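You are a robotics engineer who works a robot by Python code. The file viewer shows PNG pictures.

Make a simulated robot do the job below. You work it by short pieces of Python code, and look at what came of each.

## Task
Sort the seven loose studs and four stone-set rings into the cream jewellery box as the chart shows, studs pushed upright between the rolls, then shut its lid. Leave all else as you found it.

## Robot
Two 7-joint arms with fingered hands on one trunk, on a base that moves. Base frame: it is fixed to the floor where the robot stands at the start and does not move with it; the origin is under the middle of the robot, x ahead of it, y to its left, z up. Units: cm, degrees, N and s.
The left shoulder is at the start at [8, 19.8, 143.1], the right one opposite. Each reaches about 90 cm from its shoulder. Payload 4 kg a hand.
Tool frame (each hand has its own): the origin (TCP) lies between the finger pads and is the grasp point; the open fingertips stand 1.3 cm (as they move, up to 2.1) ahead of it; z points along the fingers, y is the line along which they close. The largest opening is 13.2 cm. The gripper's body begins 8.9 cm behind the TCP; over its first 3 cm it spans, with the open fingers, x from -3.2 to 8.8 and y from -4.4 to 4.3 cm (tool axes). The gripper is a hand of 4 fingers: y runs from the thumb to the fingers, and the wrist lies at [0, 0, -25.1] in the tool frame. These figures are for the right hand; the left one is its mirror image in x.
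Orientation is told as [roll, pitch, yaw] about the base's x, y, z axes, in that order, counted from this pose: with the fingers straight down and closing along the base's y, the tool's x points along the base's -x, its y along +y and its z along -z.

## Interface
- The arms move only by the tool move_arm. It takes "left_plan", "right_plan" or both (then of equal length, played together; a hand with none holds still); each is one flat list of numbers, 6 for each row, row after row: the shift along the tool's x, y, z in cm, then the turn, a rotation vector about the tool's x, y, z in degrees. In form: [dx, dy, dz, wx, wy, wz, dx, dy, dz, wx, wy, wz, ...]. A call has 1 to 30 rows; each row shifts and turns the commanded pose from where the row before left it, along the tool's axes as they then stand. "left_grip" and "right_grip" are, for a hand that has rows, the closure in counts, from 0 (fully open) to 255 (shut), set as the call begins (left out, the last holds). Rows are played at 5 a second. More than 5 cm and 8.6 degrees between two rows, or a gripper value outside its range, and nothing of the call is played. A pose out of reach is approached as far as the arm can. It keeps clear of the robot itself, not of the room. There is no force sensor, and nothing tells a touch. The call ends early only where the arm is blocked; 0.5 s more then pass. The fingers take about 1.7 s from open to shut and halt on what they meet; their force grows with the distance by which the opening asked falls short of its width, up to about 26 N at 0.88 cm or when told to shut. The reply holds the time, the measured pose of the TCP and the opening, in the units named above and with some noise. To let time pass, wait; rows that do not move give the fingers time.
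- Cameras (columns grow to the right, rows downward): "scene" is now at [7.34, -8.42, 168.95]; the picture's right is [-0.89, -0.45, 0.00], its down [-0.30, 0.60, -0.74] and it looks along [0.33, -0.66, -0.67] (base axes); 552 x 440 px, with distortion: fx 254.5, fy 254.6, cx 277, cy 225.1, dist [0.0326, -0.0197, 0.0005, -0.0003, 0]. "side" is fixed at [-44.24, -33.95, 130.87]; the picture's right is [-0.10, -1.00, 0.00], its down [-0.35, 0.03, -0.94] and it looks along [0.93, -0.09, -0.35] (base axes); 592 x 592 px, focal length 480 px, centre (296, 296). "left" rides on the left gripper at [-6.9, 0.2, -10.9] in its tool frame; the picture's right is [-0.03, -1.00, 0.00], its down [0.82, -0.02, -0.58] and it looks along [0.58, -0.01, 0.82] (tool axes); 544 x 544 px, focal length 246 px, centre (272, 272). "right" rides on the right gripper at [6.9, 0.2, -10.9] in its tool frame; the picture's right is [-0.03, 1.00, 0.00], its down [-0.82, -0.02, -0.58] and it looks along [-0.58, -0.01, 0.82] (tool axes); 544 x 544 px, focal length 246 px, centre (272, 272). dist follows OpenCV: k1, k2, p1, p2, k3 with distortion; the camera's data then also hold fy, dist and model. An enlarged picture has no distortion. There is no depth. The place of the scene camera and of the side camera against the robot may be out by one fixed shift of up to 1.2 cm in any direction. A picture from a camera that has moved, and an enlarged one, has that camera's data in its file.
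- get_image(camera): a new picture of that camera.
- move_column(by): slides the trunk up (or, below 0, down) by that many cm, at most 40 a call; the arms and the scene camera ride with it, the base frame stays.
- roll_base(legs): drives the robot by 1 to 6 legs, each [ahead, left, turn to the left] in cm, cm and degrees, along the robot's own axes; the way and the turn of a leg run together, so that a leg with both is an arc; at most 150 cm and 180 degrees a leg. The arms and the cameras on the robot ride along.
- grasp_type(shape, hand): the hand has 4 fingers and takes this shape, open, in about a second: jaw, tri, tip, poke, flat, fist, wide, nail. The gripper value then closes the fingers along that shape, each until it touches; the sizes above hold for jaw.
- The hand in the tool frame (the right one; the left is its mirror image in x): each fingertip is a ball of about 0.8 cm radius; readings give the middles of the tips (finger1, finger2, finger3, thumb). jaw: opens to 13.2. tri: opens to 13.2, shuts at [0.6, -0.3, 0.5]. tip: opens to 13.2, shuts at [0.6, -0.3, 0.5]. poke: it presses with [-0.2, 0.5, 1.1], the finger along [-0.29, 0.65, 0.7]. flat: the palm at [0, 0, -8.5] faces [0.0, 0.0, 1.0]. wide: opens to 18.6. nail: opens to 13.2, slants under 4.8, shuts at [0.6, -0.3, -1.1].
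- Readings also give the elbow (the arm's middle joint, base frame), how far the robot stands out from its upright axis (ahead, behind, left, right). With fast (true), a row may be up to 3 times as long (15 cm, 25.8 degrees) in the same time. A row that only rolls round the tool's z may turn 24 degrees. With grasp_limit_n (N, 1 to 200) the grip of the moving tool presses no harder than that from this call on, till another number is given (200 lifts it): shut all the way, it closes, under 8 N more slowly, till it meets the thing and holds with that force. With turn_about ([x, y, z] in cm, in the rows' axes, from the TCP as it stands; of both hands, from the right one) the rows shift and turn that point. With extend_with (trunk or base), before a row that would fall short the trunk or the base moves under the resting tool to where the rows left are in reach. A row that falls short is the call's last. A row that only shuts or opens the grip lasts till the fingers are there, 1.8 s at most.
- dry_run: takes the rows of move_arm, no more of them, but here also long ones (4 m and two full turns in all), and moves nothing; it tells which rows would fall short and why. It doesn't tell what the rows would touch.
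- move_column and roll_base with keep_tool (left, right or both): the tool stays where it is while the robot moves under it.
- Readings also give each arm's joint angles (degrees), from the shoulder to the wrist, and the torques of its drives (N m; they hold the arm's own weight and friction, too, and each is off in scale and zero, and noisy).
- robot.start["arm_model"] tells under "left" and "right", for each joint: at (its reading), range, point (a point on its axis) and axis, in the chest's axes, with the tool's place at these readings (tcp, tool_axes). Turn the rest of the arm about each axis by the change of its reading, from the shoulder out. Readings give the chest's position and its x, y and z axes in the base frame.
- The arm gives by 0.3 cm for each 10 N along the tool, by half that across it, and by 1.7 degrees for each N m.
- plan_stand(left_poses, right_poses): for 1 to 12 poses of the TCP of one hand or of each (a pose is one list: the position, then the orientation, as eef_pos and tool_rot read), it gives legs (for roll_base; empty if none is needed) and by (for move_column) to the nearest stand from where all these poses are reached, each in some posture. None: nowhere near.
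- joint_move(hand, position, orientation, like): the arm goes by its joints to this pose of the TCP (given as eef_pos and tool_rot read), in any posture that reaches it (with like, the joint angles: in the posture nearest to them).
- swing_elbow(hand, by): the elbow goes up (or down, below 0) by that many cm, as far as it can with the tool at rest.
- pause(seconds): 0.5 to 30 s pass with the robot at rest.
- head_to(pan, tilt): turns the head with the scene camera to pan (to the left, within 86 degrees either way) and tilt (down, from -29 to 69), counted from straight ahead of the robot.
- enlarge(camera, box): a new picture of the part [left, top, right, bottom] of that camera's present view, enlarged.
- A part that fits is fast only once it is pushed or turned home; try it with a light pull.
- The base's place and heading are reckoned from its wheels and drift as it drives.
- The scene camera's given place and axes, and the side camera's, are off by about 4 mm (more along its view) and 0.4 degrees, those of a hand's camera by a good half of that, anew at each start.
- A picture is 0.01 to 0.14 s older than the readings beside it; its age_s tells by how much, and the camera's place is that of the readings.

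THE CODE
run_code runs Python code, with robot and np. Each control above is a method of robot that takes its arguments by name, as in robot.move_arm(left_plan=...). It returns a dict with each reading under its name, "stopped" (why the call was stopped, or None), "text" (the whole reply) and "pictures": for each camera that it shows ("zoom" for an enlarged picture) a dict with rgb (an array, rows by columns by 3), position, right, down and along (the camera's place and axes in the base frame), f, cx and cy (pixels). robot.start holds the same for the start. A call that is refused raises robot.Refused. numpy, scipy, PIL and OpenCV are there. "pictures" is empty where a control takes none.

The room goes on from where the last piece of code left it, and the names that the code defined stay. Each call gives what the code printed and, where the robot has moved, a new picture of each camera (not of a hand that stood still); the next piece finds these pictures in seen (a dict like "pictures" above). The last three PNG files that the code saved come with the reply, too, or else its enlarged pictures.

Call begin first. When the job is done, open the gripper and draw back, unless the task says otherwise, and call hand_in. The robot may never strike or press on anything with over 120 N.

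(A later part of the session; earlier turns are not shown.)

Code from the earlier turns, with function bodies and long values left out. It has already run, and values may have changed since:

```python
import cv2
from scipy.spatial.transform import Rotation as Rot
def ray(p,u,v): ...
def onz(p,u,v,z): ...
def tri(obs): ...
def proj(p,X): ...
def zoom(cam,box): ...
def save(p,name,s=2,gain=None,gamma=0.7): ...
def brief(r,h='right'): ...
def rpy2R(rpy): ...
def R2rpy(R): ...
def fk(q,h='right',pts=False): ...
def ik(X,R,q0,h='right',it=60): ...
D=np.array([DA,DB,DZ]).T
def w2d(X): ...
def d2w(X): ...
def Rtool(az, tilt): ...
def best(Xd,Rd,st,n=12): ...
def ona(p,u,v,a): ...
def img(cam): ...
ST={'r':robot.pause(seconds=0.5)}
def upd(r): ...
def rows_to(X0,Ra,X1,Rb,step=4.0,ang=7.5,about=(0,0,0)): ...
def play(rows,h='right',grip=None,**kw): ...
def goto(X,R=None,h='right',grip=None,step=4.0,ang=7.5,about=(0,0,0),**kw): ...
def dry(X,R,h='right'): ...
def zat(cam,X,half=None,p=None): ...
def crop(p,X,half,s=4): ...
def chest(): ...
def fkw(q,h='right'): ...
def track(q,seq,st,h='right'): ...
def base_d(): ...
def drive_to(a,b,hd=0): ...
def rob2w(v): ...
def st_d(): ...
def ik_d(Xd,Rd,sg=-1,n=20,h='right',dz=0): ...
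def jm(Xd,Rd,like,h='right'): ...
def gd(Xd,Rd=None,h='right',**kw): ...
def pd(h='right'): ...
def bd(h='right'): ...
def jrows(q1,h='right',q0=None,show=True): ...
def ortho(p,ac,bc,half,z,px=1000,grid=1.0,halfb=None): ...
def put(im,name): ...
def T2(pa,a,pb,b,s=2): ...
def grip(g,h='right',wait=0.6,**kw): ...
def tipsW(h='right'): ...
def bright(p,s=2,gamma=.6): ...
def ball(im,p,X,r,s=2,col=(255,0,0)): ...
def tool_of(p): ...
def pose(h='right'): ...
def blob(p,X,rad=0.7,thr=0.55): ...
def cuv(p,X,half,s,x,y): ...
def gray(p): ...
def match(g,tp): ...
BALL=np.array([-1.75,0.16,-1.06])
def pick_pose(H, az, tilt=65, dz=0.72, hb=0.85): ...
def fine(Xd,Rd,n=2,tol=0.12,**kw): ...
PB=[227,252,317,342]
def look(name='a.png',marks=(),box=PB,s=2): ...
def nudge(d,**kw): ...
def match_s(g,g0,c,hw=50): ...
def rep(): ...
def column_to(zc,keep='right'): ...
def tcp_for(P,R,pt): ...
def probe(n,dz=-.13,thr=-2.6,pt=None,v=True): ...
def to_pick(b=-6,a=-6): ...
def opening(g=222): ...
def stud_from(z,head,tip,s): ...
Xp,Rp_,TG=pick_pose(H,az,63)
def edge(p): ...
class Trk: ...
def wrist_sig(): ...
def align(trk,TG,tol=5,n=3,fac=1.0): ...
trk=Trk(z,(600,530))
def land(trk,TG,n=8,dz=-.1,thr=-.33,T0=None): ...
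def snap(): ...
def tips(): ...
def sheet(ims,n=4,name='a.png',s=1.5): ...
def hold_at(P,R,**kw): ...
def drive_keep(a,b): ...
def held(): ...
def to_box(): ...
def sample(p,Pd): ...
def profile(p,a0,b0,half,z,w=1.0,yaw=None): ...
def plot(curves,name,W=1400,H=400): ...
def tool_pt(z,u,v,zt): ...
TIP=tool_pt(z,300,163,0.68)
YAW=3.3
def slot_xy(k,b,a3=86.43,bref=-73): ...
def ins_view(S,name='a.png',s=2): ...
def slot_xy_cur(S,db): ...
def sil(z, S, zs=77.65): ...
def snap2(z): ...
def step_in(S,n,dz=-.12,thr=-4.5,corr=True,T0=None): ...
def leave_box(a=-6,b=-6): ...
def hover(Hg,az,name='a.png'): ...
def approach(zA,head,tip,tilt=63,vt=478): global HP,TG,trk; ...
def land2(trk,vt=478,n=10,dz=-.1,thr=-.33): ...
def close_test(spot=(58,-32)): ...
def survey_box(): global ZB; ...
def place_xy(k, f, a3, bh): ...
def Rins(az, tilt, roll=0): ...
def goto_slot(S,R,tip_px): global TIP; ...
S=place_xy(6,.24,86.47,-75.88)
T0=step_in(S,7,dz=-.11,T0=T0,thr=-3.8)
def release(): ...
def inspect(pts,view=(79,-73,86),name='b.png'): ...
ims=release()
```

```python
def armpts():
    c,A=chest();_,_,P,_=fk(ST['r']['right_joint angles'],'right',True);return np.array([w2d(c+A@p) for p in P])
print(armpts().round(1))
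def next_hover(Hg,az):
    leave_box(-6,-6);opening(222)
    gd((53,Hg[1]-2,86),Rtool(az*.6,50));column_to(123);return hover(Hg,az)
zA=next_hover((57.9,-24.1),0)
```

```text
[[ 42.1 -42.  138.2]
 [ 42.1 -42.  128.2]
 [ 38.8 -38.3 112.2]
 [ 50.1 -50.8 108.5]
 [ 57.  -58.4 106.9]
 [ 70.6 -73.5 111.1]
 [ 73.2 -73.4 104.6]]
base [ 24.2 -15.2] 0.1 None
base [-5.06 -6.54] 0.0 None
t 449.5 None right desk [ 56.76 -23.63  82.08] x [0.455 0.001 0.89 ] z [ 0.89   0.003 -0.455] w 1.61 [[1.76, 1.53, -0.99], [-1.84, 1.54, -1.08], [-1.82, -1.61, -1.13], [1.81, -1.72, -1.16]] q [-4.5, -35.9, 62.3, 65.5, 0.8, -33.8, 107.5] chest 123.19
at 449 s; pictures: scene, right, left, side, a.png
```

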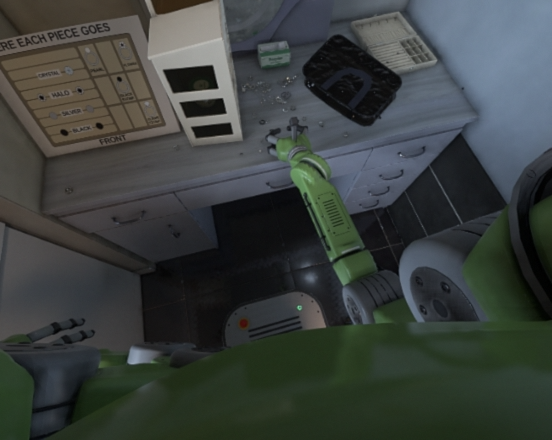

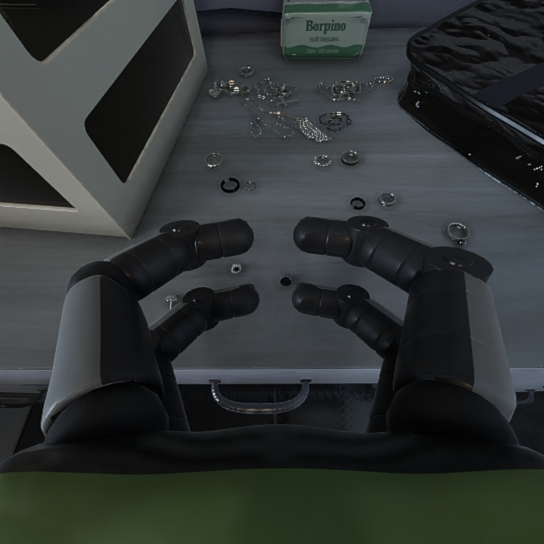

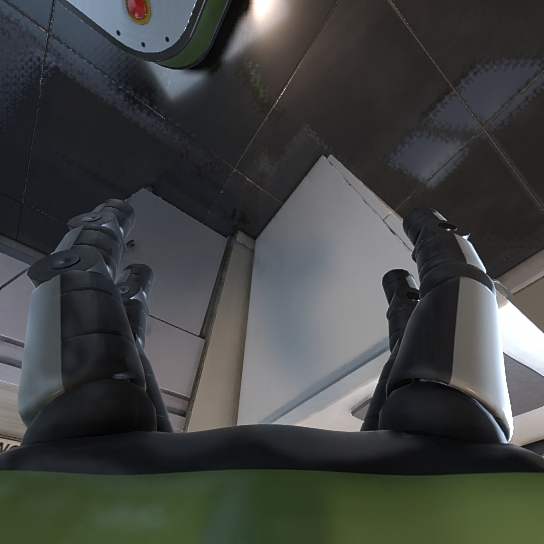

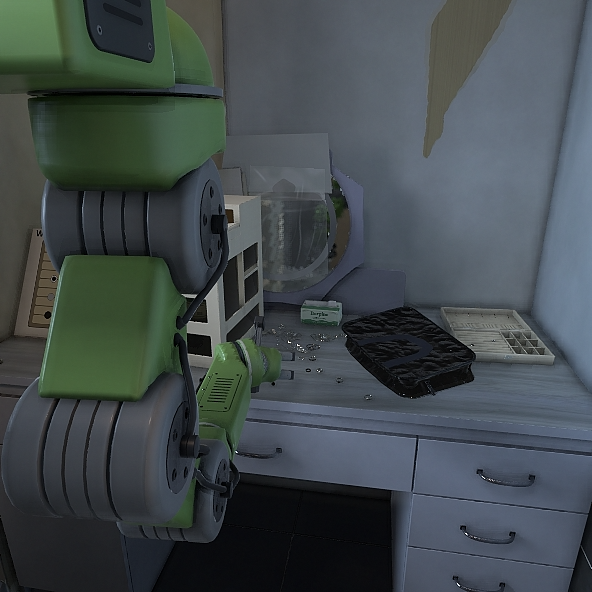

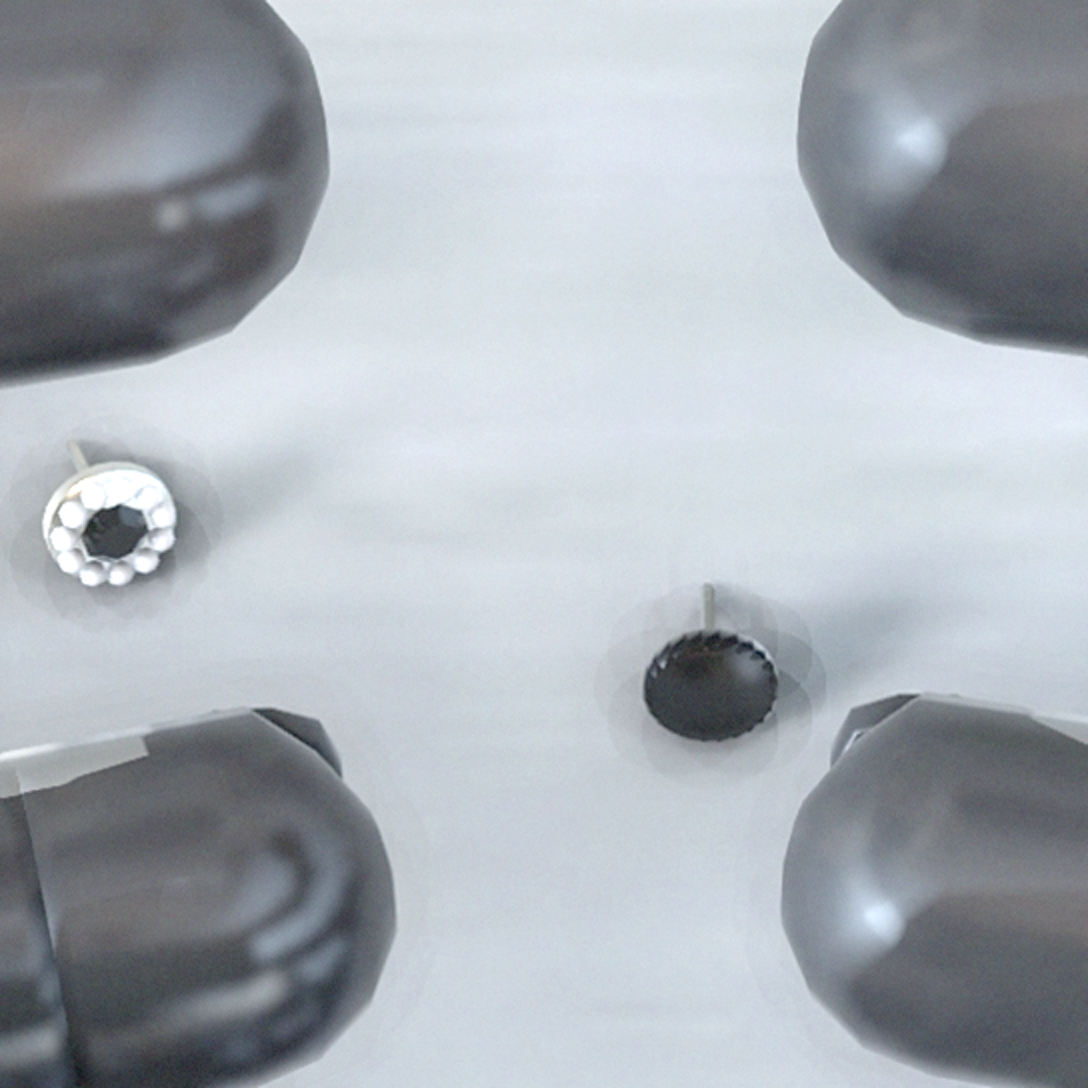

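```python
approach(zA,(711,686),(709,585));land2(trk,vt=474);look(marks=[TG],s=1.5);
```

```text
head [ 58.16 -24.56  76.4 ] az -1.7 len 0.96
found [576. 530.] 0.76 expected 572 480
[ 57.34 -24.52  77.32] [590. 518.] 1.004 0.98 [ 0.34 -0.17  0.09 -0.11  0.13]
[ 57.33 -24.7   77.06] [599. 502.] 1.008 0.97 [-0.49 -0.09  0.12  0.14  0.12]
[ 57.35 -24.65  77.1 ] [577. 498.] 1.02 0.97 [ 0.25  0.05 -0.43  0.11  0.  ]
[ 57.39 -24.61  77.05] [587. 485.] 1.016 0.96 [ 0.17 -0.17  0.16 -0.11  0.03]
[ 57.27 -24.52  76.92] [595. 468.] 1.024 0.96 [ 0.08 -0.28 -0.2  -0.04 -0.13]
[ 57.28 -24.62  76.9 ] [581. 470.] 1.032 0.96 [ 0.05  0.04 -0.12  0.08 -0.04]
[ 57.4  -24.51  76.76] [591. 470.] 1.04 0.96 [-1.8  -1.71 -1.07  0.06 -0.6 ]
at 456 s; pictures: scene, right, side, a.png
```

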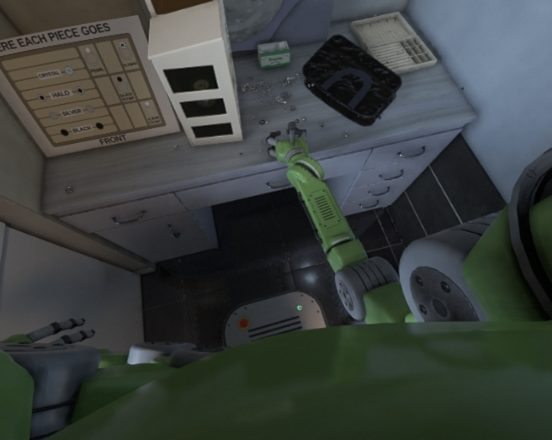

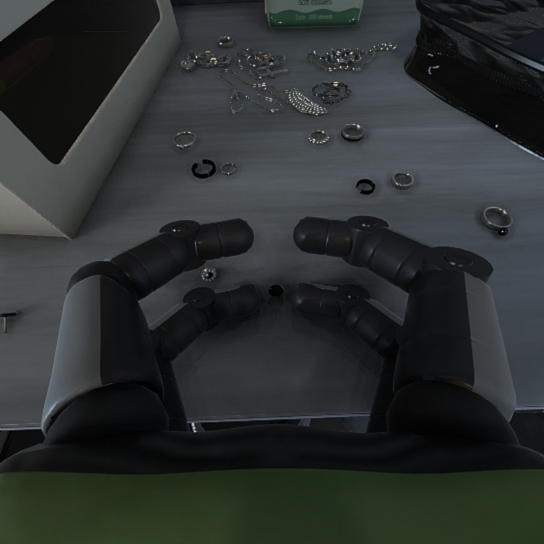

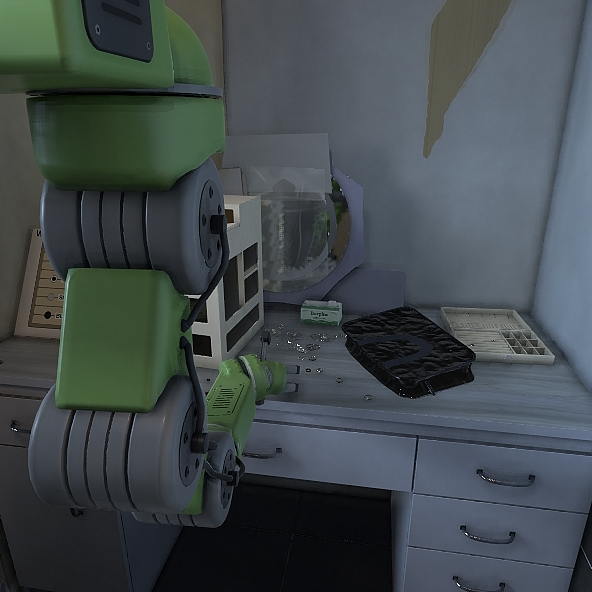

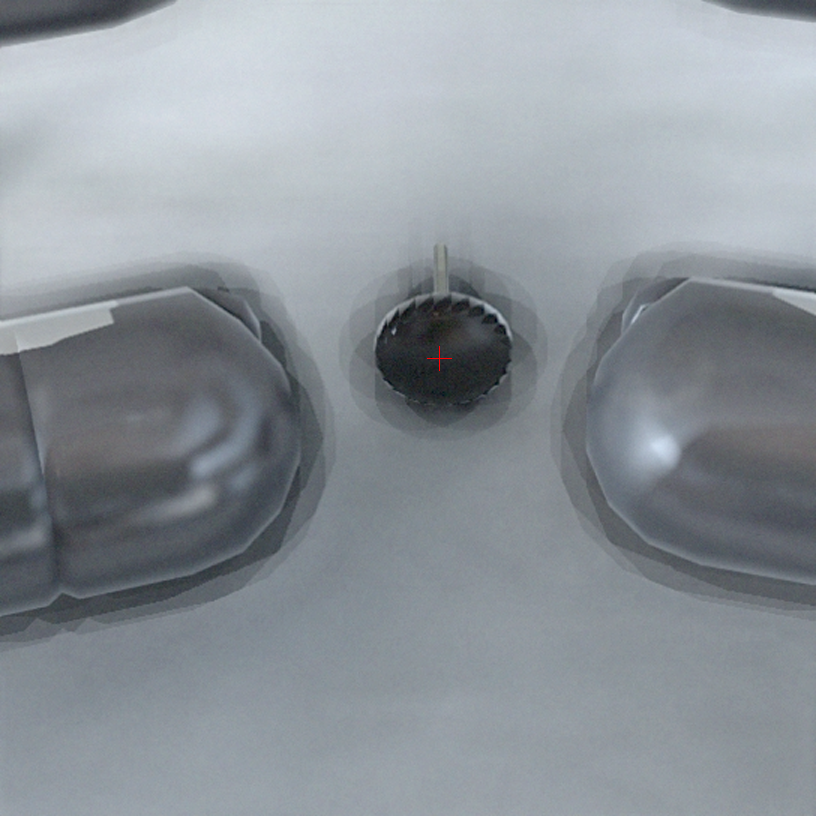

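```python
def settle(vt=478,tol=5,n=5):
    for i in range(n):
        z=zoom('right',PB);uv,s,sc=trk(z);X,R=tool_of(z);Rd=D.T@R;fw=np.array([Rd[0,2],Rd[1,2],0]);fw/=np.linalg.norm(fw)
        print(' settle',uv.round(0),round(s,3),round((X+R@BALL)[2],2),wrist_sig())
        if abs(uv[1]-vt)<=tol and abs(uv[0]-588)<22:return True
        nudge(fw*np.clip((vt-uv[1])/200,-.1,.1)+Rd[:,1]*np.clip((uv[0]-588)/225*.7,-.1,.1)+[0,0,.03 if i<2 else 0])
    return False
if settle(479): close_test((57.5,-32))
```

```text
settle [591. 470.] 1.04 76.76 [ 5.45 12.49  3.63  0.04  0.31]
 settle [593. 470.] 1.036 76.77 [ 5.71 12.28  3.65  0.23  0.38]
 settle [579. 494.] 1.048 76.93 [ 6.15 13.29  4.47  0.08  0.52]
 settle [587. 490.] 1.044 76.94 [ 5.86 12.54  4.33  0.07  0.54]
 settle [589. 488.] 1.04 76.93 [ 6.06 12.26  3.63  0.11  0.5 ]
at 458 s; pictures: scene, side, 1273_zoom.png, 1276_zoom.png, 1279_zoom.png
```

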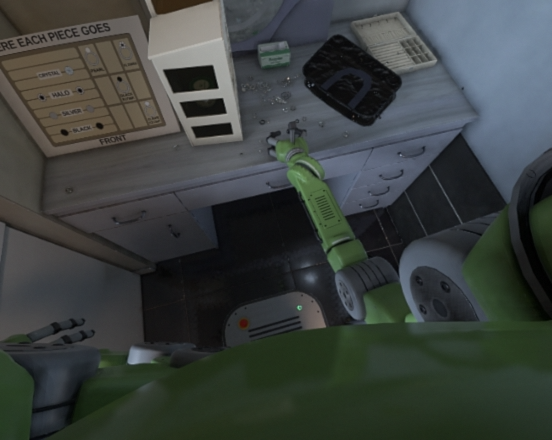

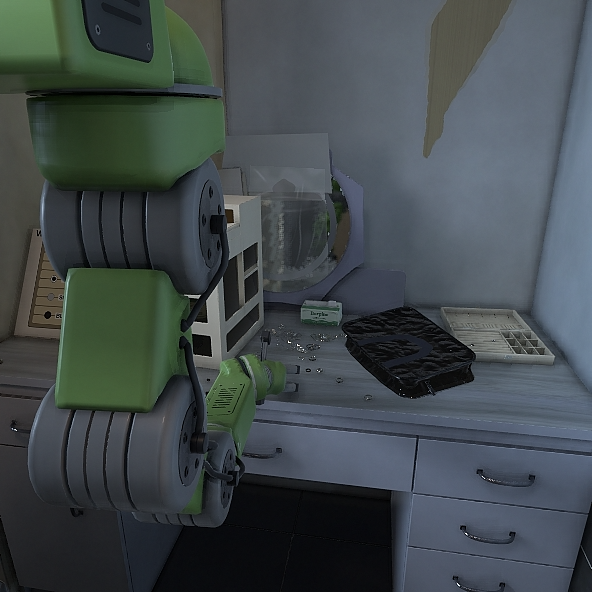

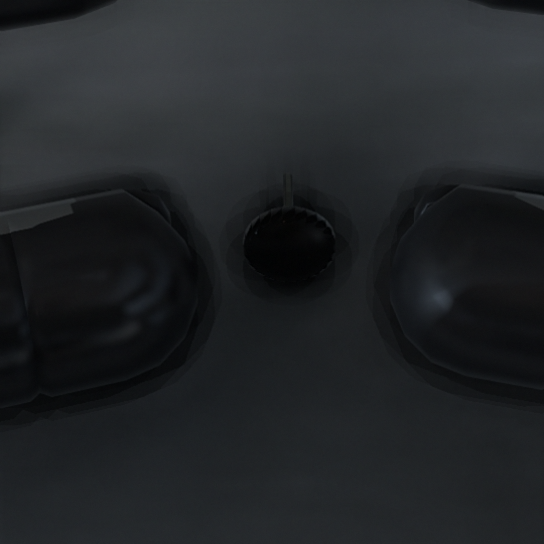

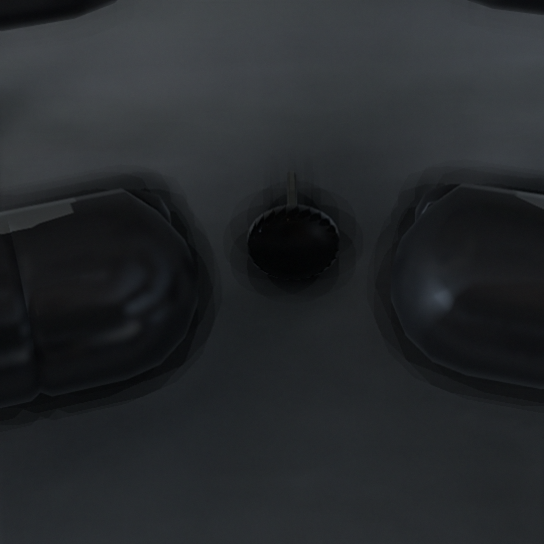

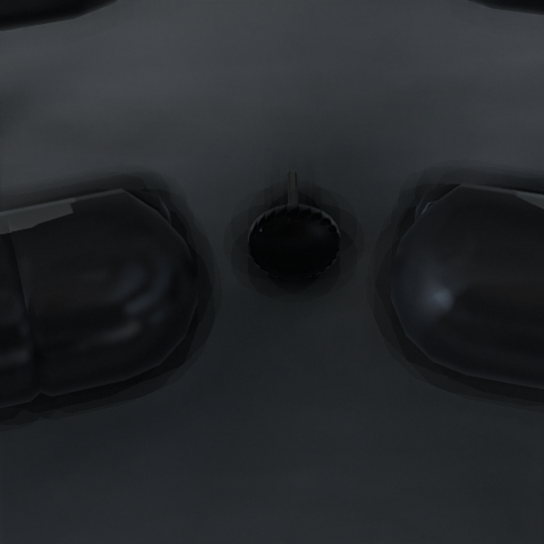

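```python
if settle(483,tol=8,n=3): close_test((57.5,-32))
```

```text
settle [585. 476.] 1.044 76.84 [ 4.98 12.84  4.13  0.05  0.17]
[[1.78, 0.38, -1.17], [-1.84, 0.93, -1.0], [-1.81, -0.94, -1.01], [1.78, -0.84, -1.16]]
[[1.78, 0.38, -1.17], [-1.84, 0.93, -1.0], [-1.81, -0.94, -1.01], [1.78, -0.84, -1.16]] True
at 471 s; pictures: scene, right, side, a.png
```

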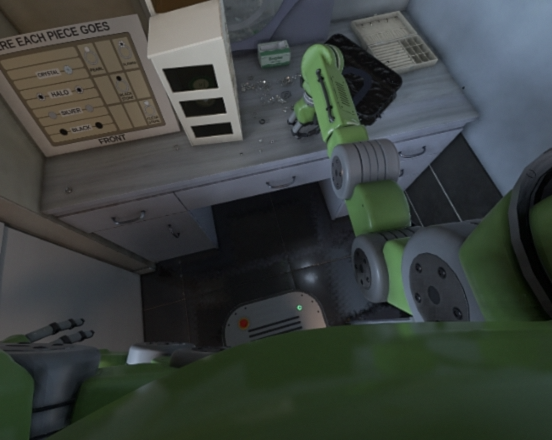

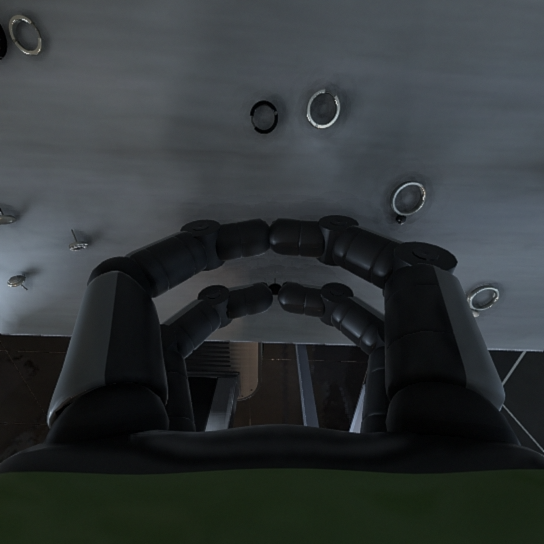

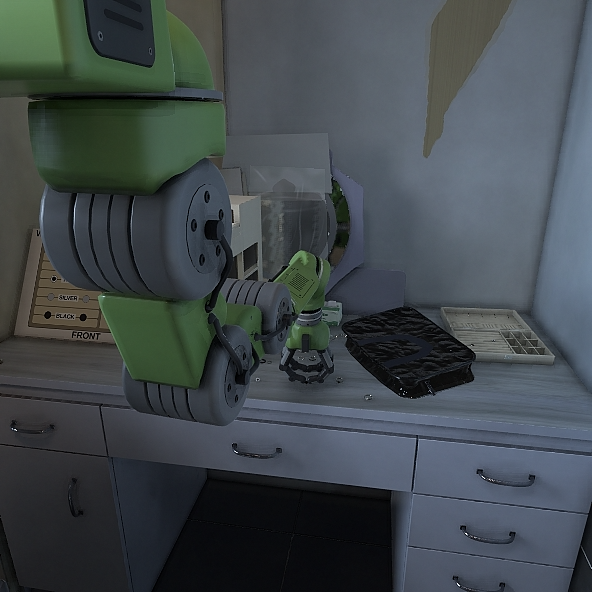

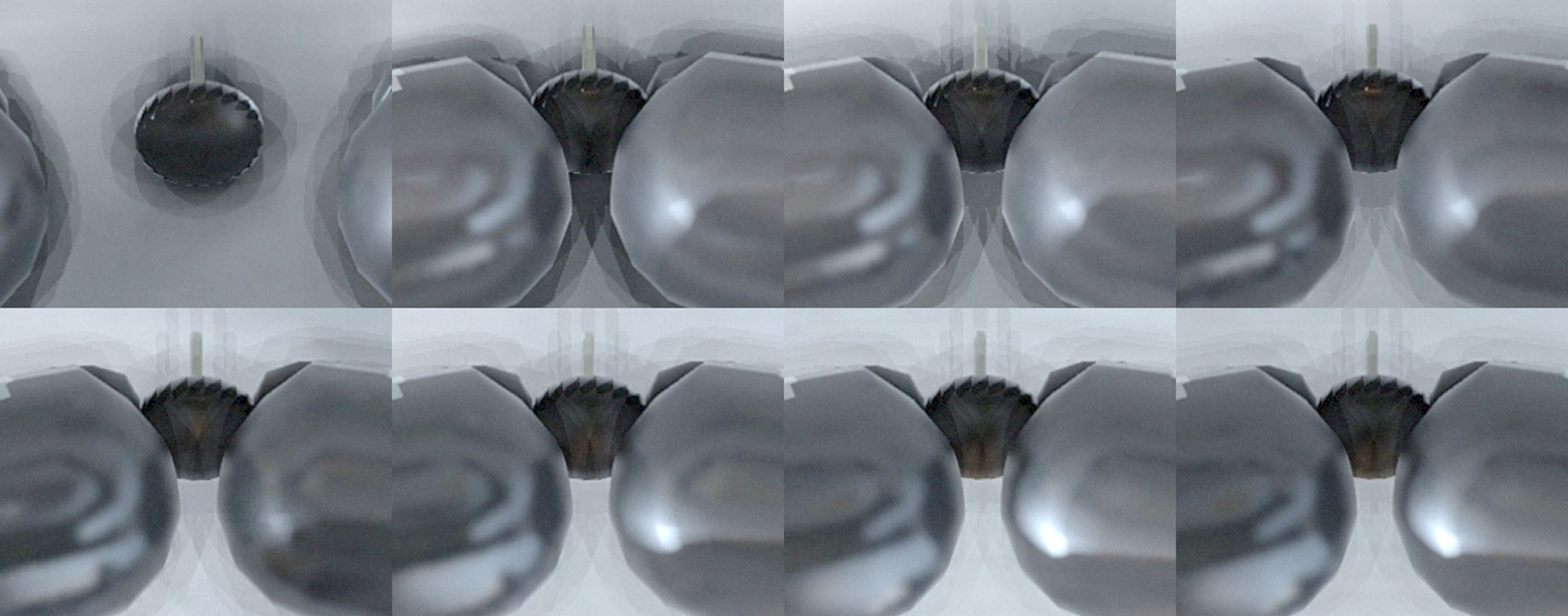

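```python
if to_box(): survey_box()
import inspect as _insp
```

```text
base [ 3.77 -8.69] -0.1 None
base [ 24.4  -15.61] 0.0 None
base [ 34.17 -21.97] 0.4 None
t 488.8 None right desk [ 86.18 -71.32  84.86] x [0.977 0.049 0.208] z [ 0.208  0.014 -0.978] w 0.0 [[1.78, 0.38, -1.17], [-1.84, 0.93, -1.0], [-1.81, -0.94, -1.01], [1.78, -0.84, -1.16]] q [38.2, 6.4, 62.9, 16.7, 35.7, -91.9, 75.3] chest 134.54
slot phase at b=-71.5,-73.5: [86.02 86.13] cam a 87.02
at 492 s; pictures: scene, right, left, side, a.png, b.png
```

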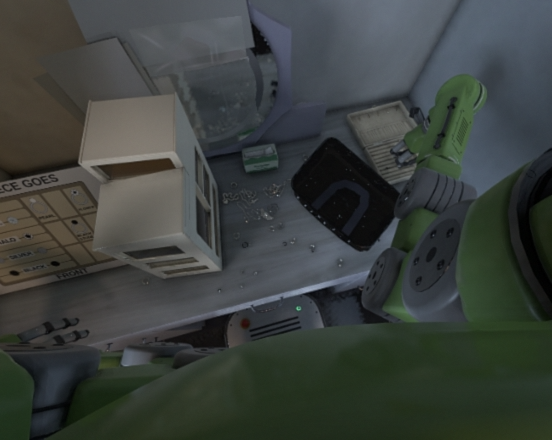

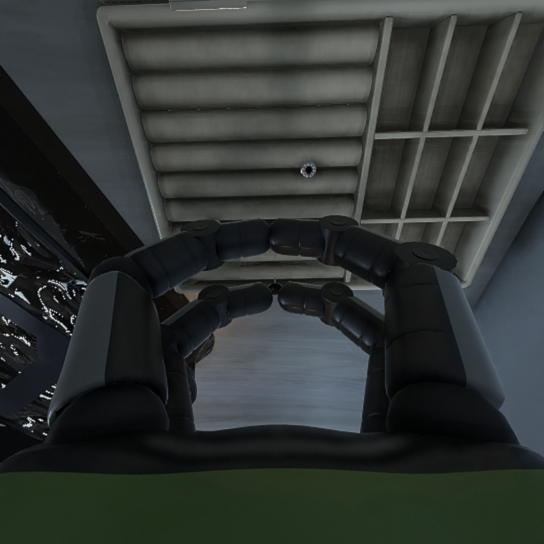

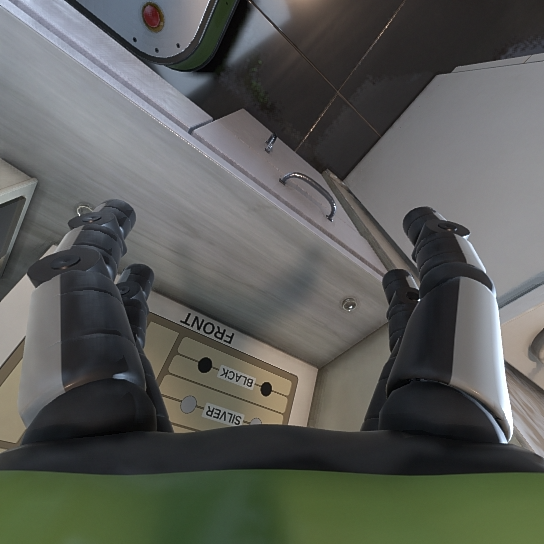

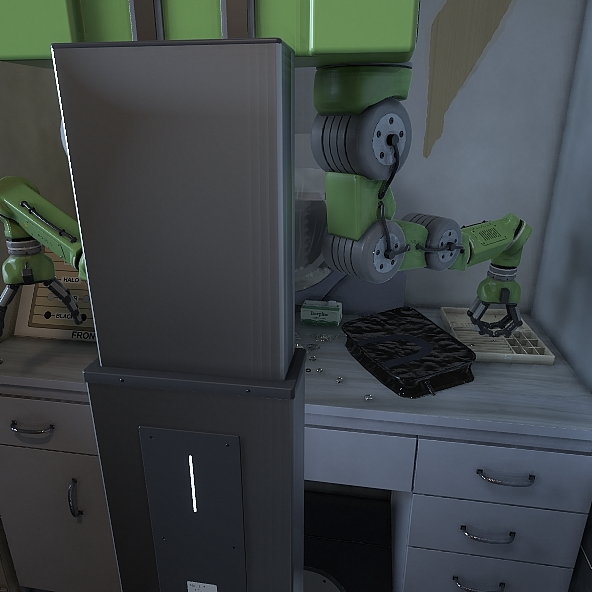

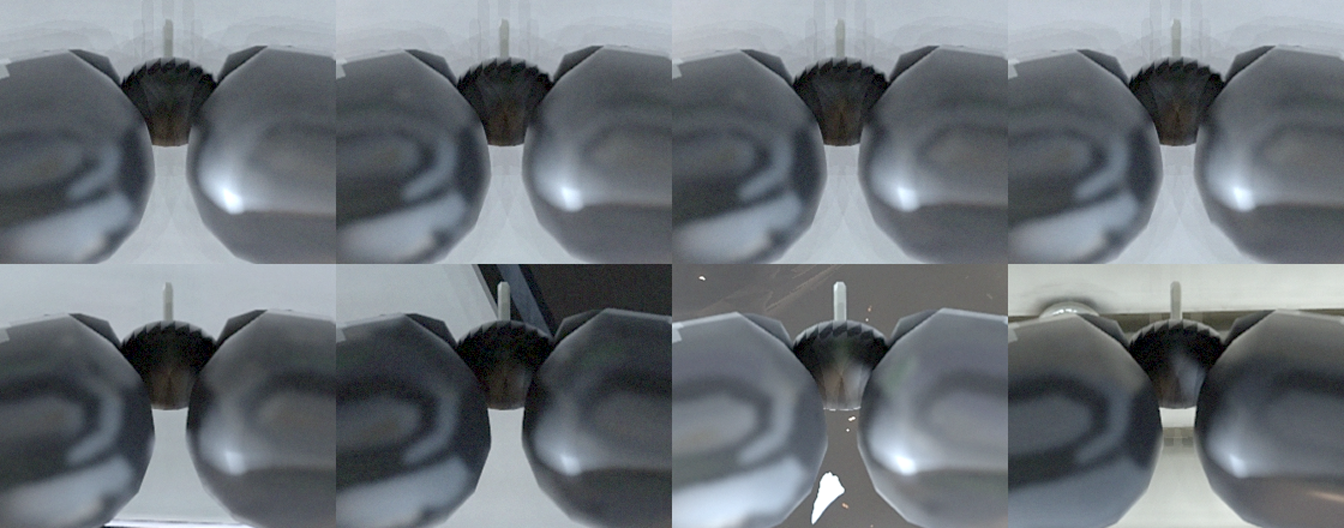

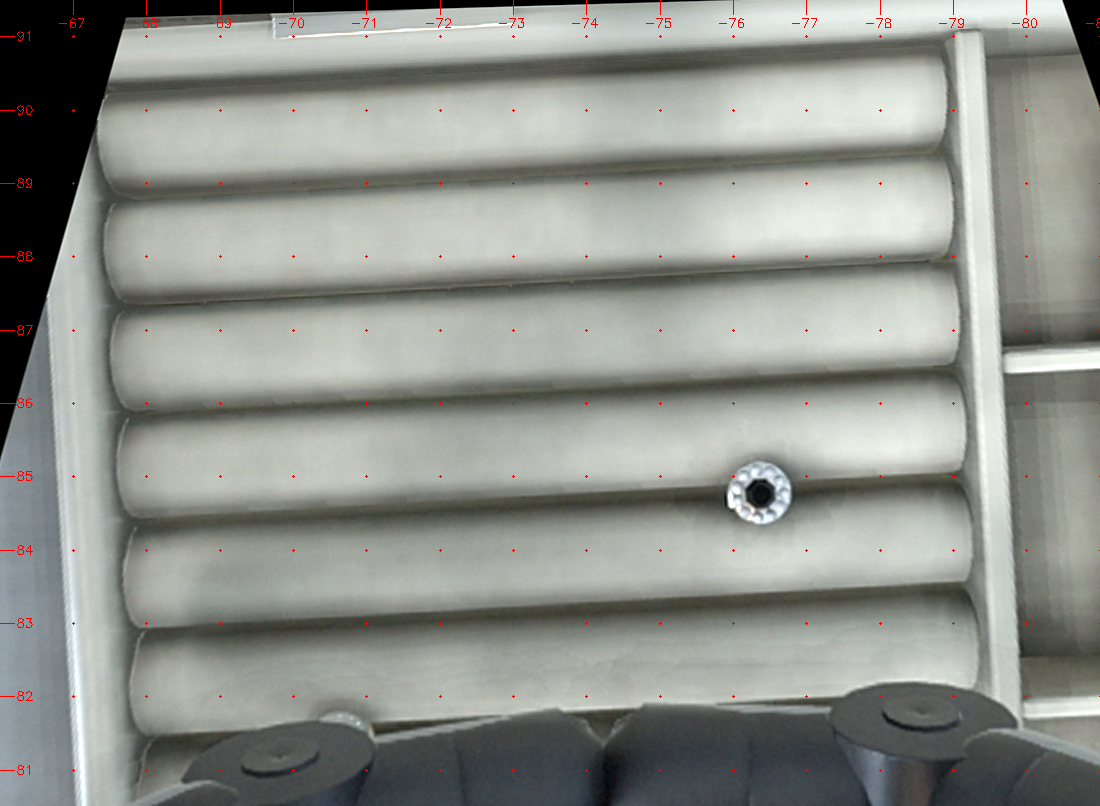

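```python
S=place_xy(8,0.76,86.11,-76.37);print(S)
goto_slot(S,Rins(3.3,1.5,-2.5),(290,157))
z=zoom('right',PB);X,R=tool_of(z);im=bright(z,2)
for P,c in ((X+R@TIP,(255,0,0)),(d2w((*S,77.6)),(0,255,0))):
    u,v=proj(z,P)*2;cv2.drawMarker(im,(int(u),int(v)),c,cv2.MARKER_CROSS,24,1)
put(im,'a.png');print(sil(z,S), w2d(X+R@TIP))
```

```text
[ 78.69228372 -76.76838506]
TIP [-1.7   0.14  0.68] left finger dz at 3cm -0.13
t 494.1 None right desk [ 80.41 -76.5   79.16] x [0.998 0.058 0.025] z [ 0.028 -0.044 -0.999] w 0.0 [[1.78, 0.38, -1.17], [-1.84, 0.93, -1.0], [-1.81, -0.94, -1.01], [1.78, -0.84, -1.16]] q [42.2, 10.6, 58.9, 17.9, 30.9, -101.9, 76.5] chest 128.37
(np.float64(-0.029950254498416484), [np.float64(-0.029950254498416484), np.float64(-0.029950254498416484)]) [ 78.74154399 -76.77264235  78.44529682]
at 494 s; pictures: scene, right, side, a.png
```

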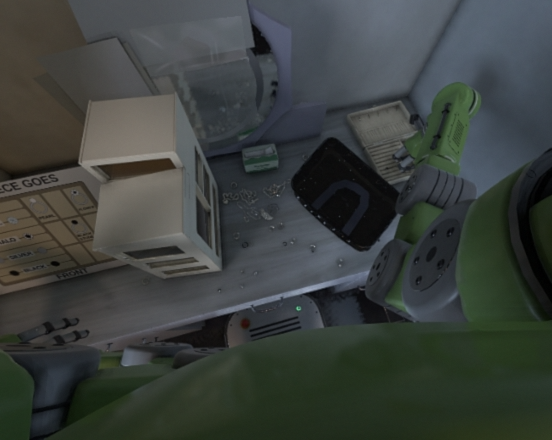

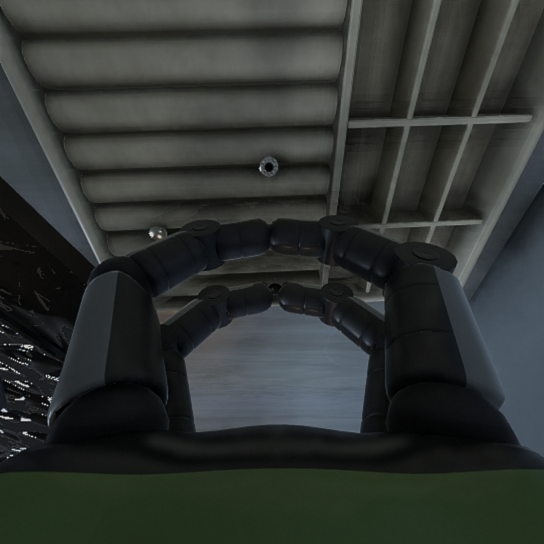

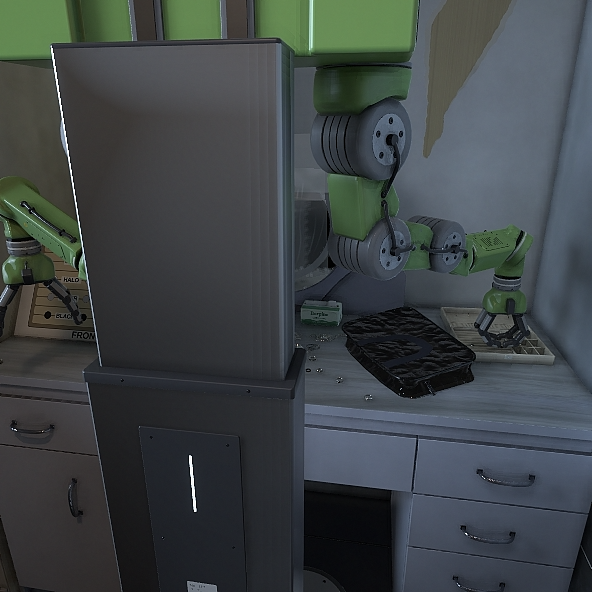

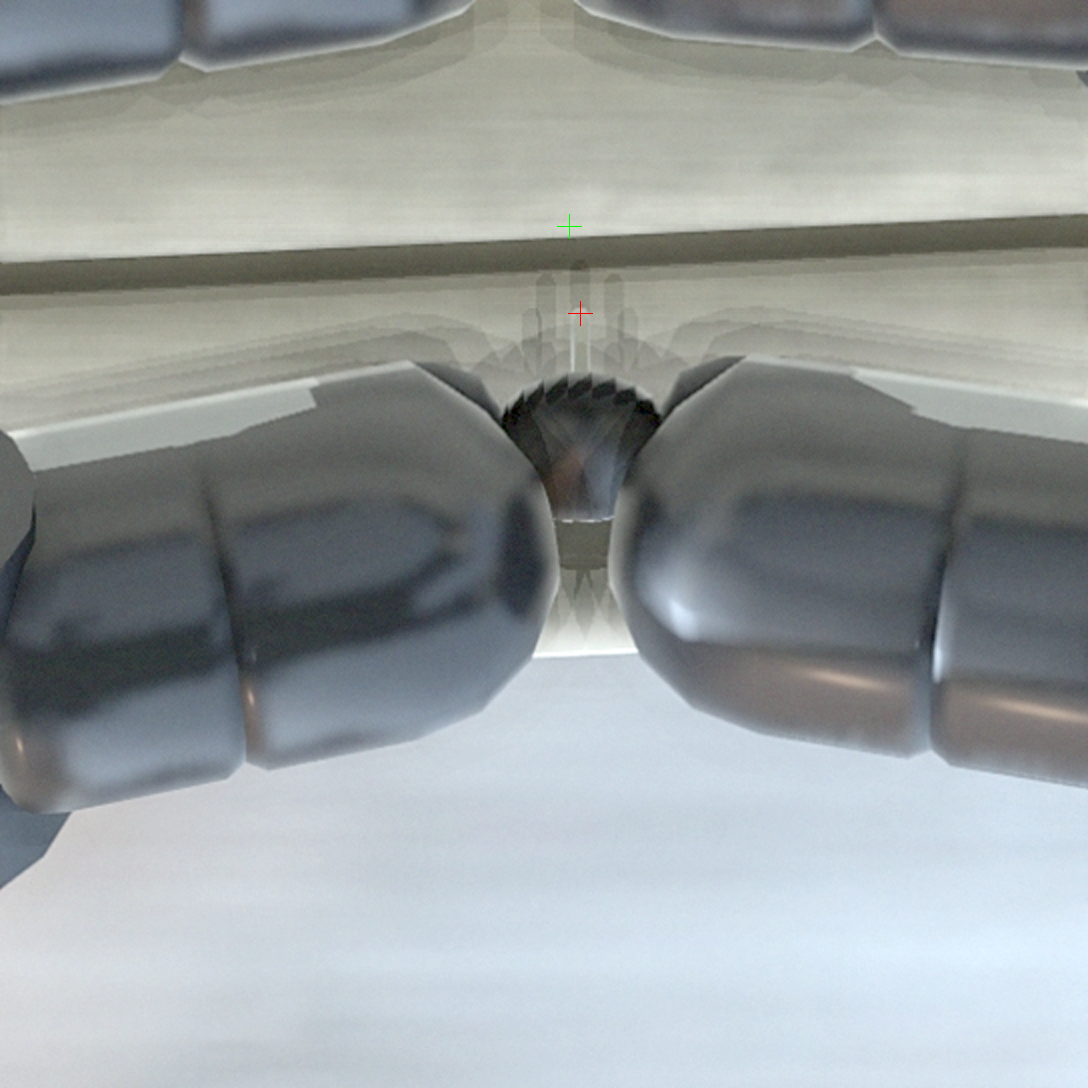

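```python
T0=step_in(S,8)
```

```text
0 tip [ 78.51 -76.89  78.39] err 0.04 [-0.15 -0.14] dT [-0.15 -0.34 -0.17  0.02 -0.09] -0.7
1 tip [ 78.59 -76.97  78.01] err 0.17 [0.06 0.05] dT [ 0.04  0.37  0.08 -0.01  0.04] 0.5
2 tip [ 78.63 -76.82  77.91] err 0.03 [-0.04 -0.04] dT [-0.69  0.15  0.67 -0.09  0.02] 0.1
3 tip [ 78.63 -76.84  77.92] err 0.03 [-0.05 -0.04] dT [ 0.38 -0.48  0.04 -0.04  0.06] -0.1
4 tip [ 78.78 -76.91  78.  ] err -0.18 [-0.1 -0.1] dT [-0.76  0.11  0.64  0.02  0.03] -0.0
5 tip [ 78.78 -76.91  77.71] err -0.05 [0.03 0.03] dT [-0.04 -0.13  0.07 -0.04 -0.05] -0.1
6 tip [ 78.66 -76.75  77.66] err -0.07 [-0.1 -0.1] dT [ 0.22 -0.25  0.14 -0.09  0.09] 0.1
7 tip [ 78.62 -76.7   77.33] err 0.0 [-0.06 -0.06] dT [-0.65  0.29  0.5  -0.04  0.08] 0.1
at 498 s; pictures: scene, right, side, a.png
```

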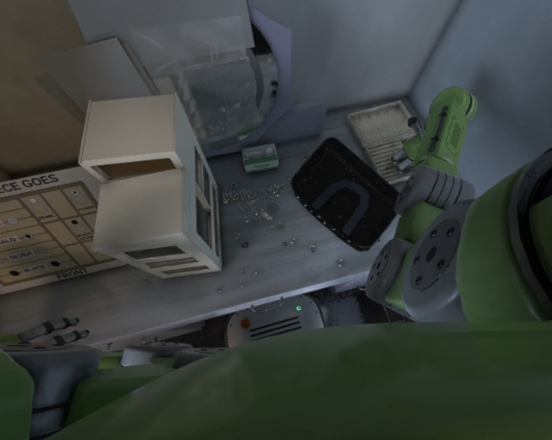

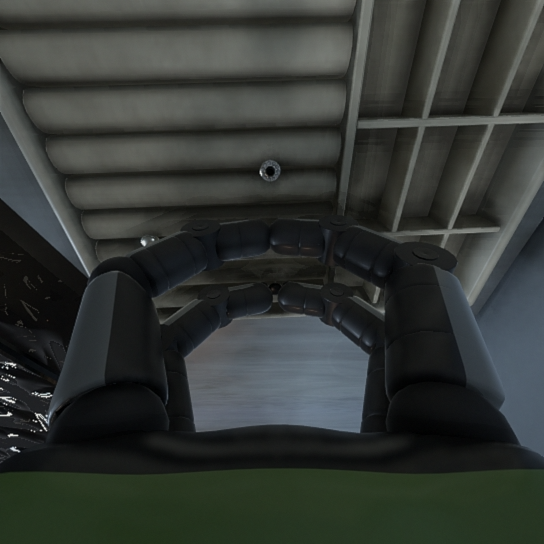

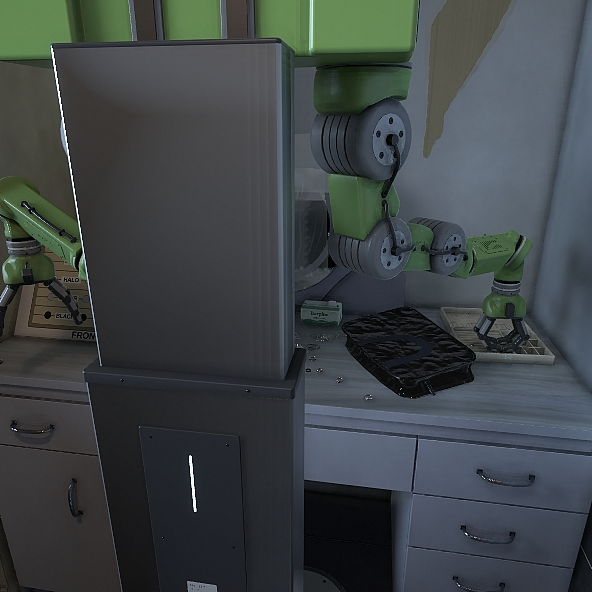

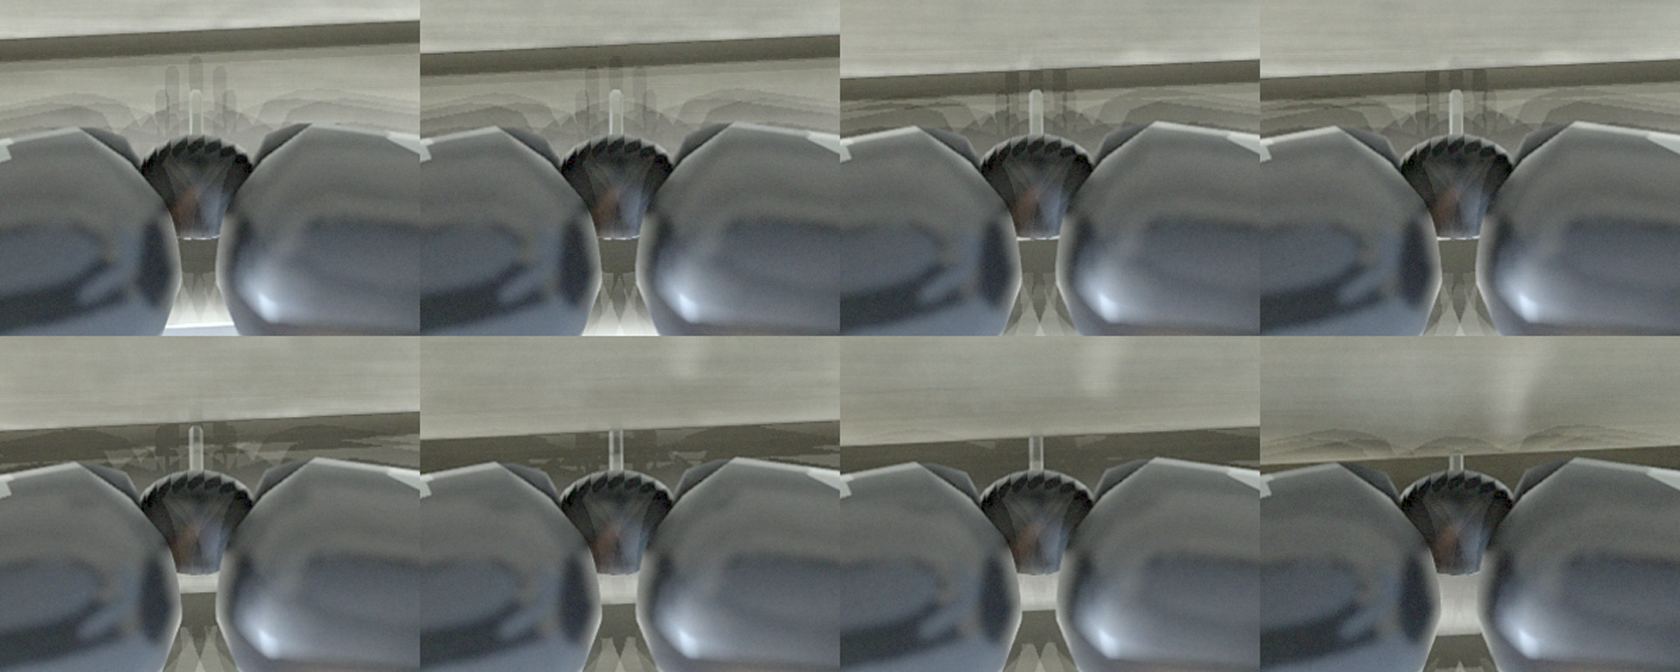

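```python
T0=step_in(S,7,dz=-.11,T0=T0,thr=-3.8)
```

```text
0 tip [ 78.71 -76.81  77.13] err -0.03 [ 0.09 -0.11] dT [ 0.08 -0.01  0.06 -0.07 -0.03] 0.1
1 tip [ 78.73 -76.78  77.1 ] err 0.24 [0.1  0.45] dT [-0.36 -1.43 -0.44  0.09 -0.13] -2.2
2 tip [ 78.68 -76.8   77.1 ] err 0.22 [0.04 0.36] dT [-1.76 -2.35 -0.37  0.1  -0.12] -4.5
at 500 s; pictures: scene, side, a.png
```

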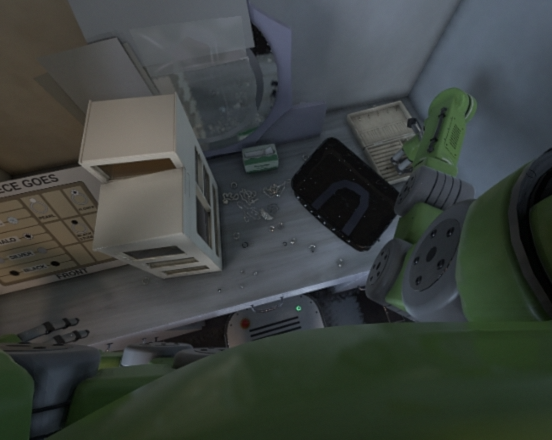

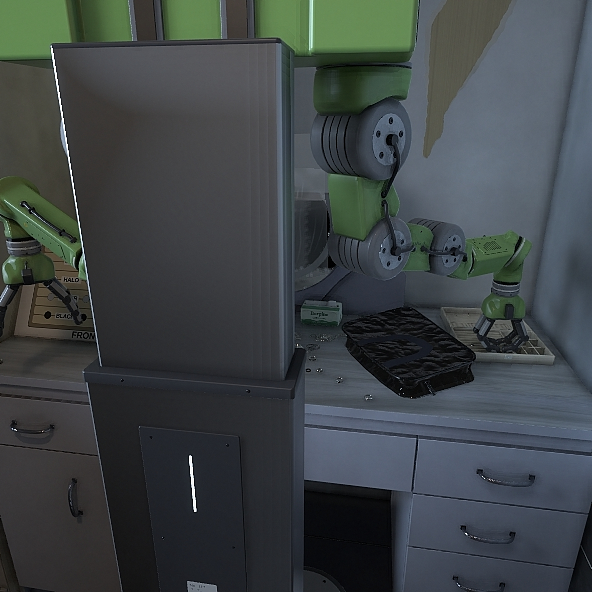

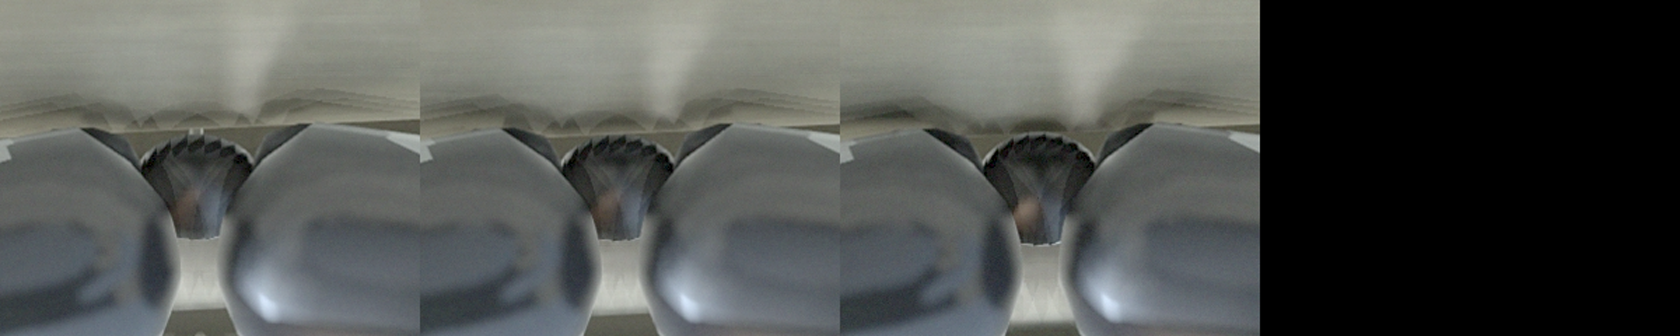

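```python
ims=release();sheet(ims,3,s=1.4)
inspect([(78.69,-76.8),(81.35,-70.65),(84.77,-76.37)],view=(77,-73,88))
```

```text
view from [1.  8.4]
view from [-5.7 -7. ]
view from [-14.1   7.4]
at 506 s; pictures: scene, right, side, a.png, b.png
```

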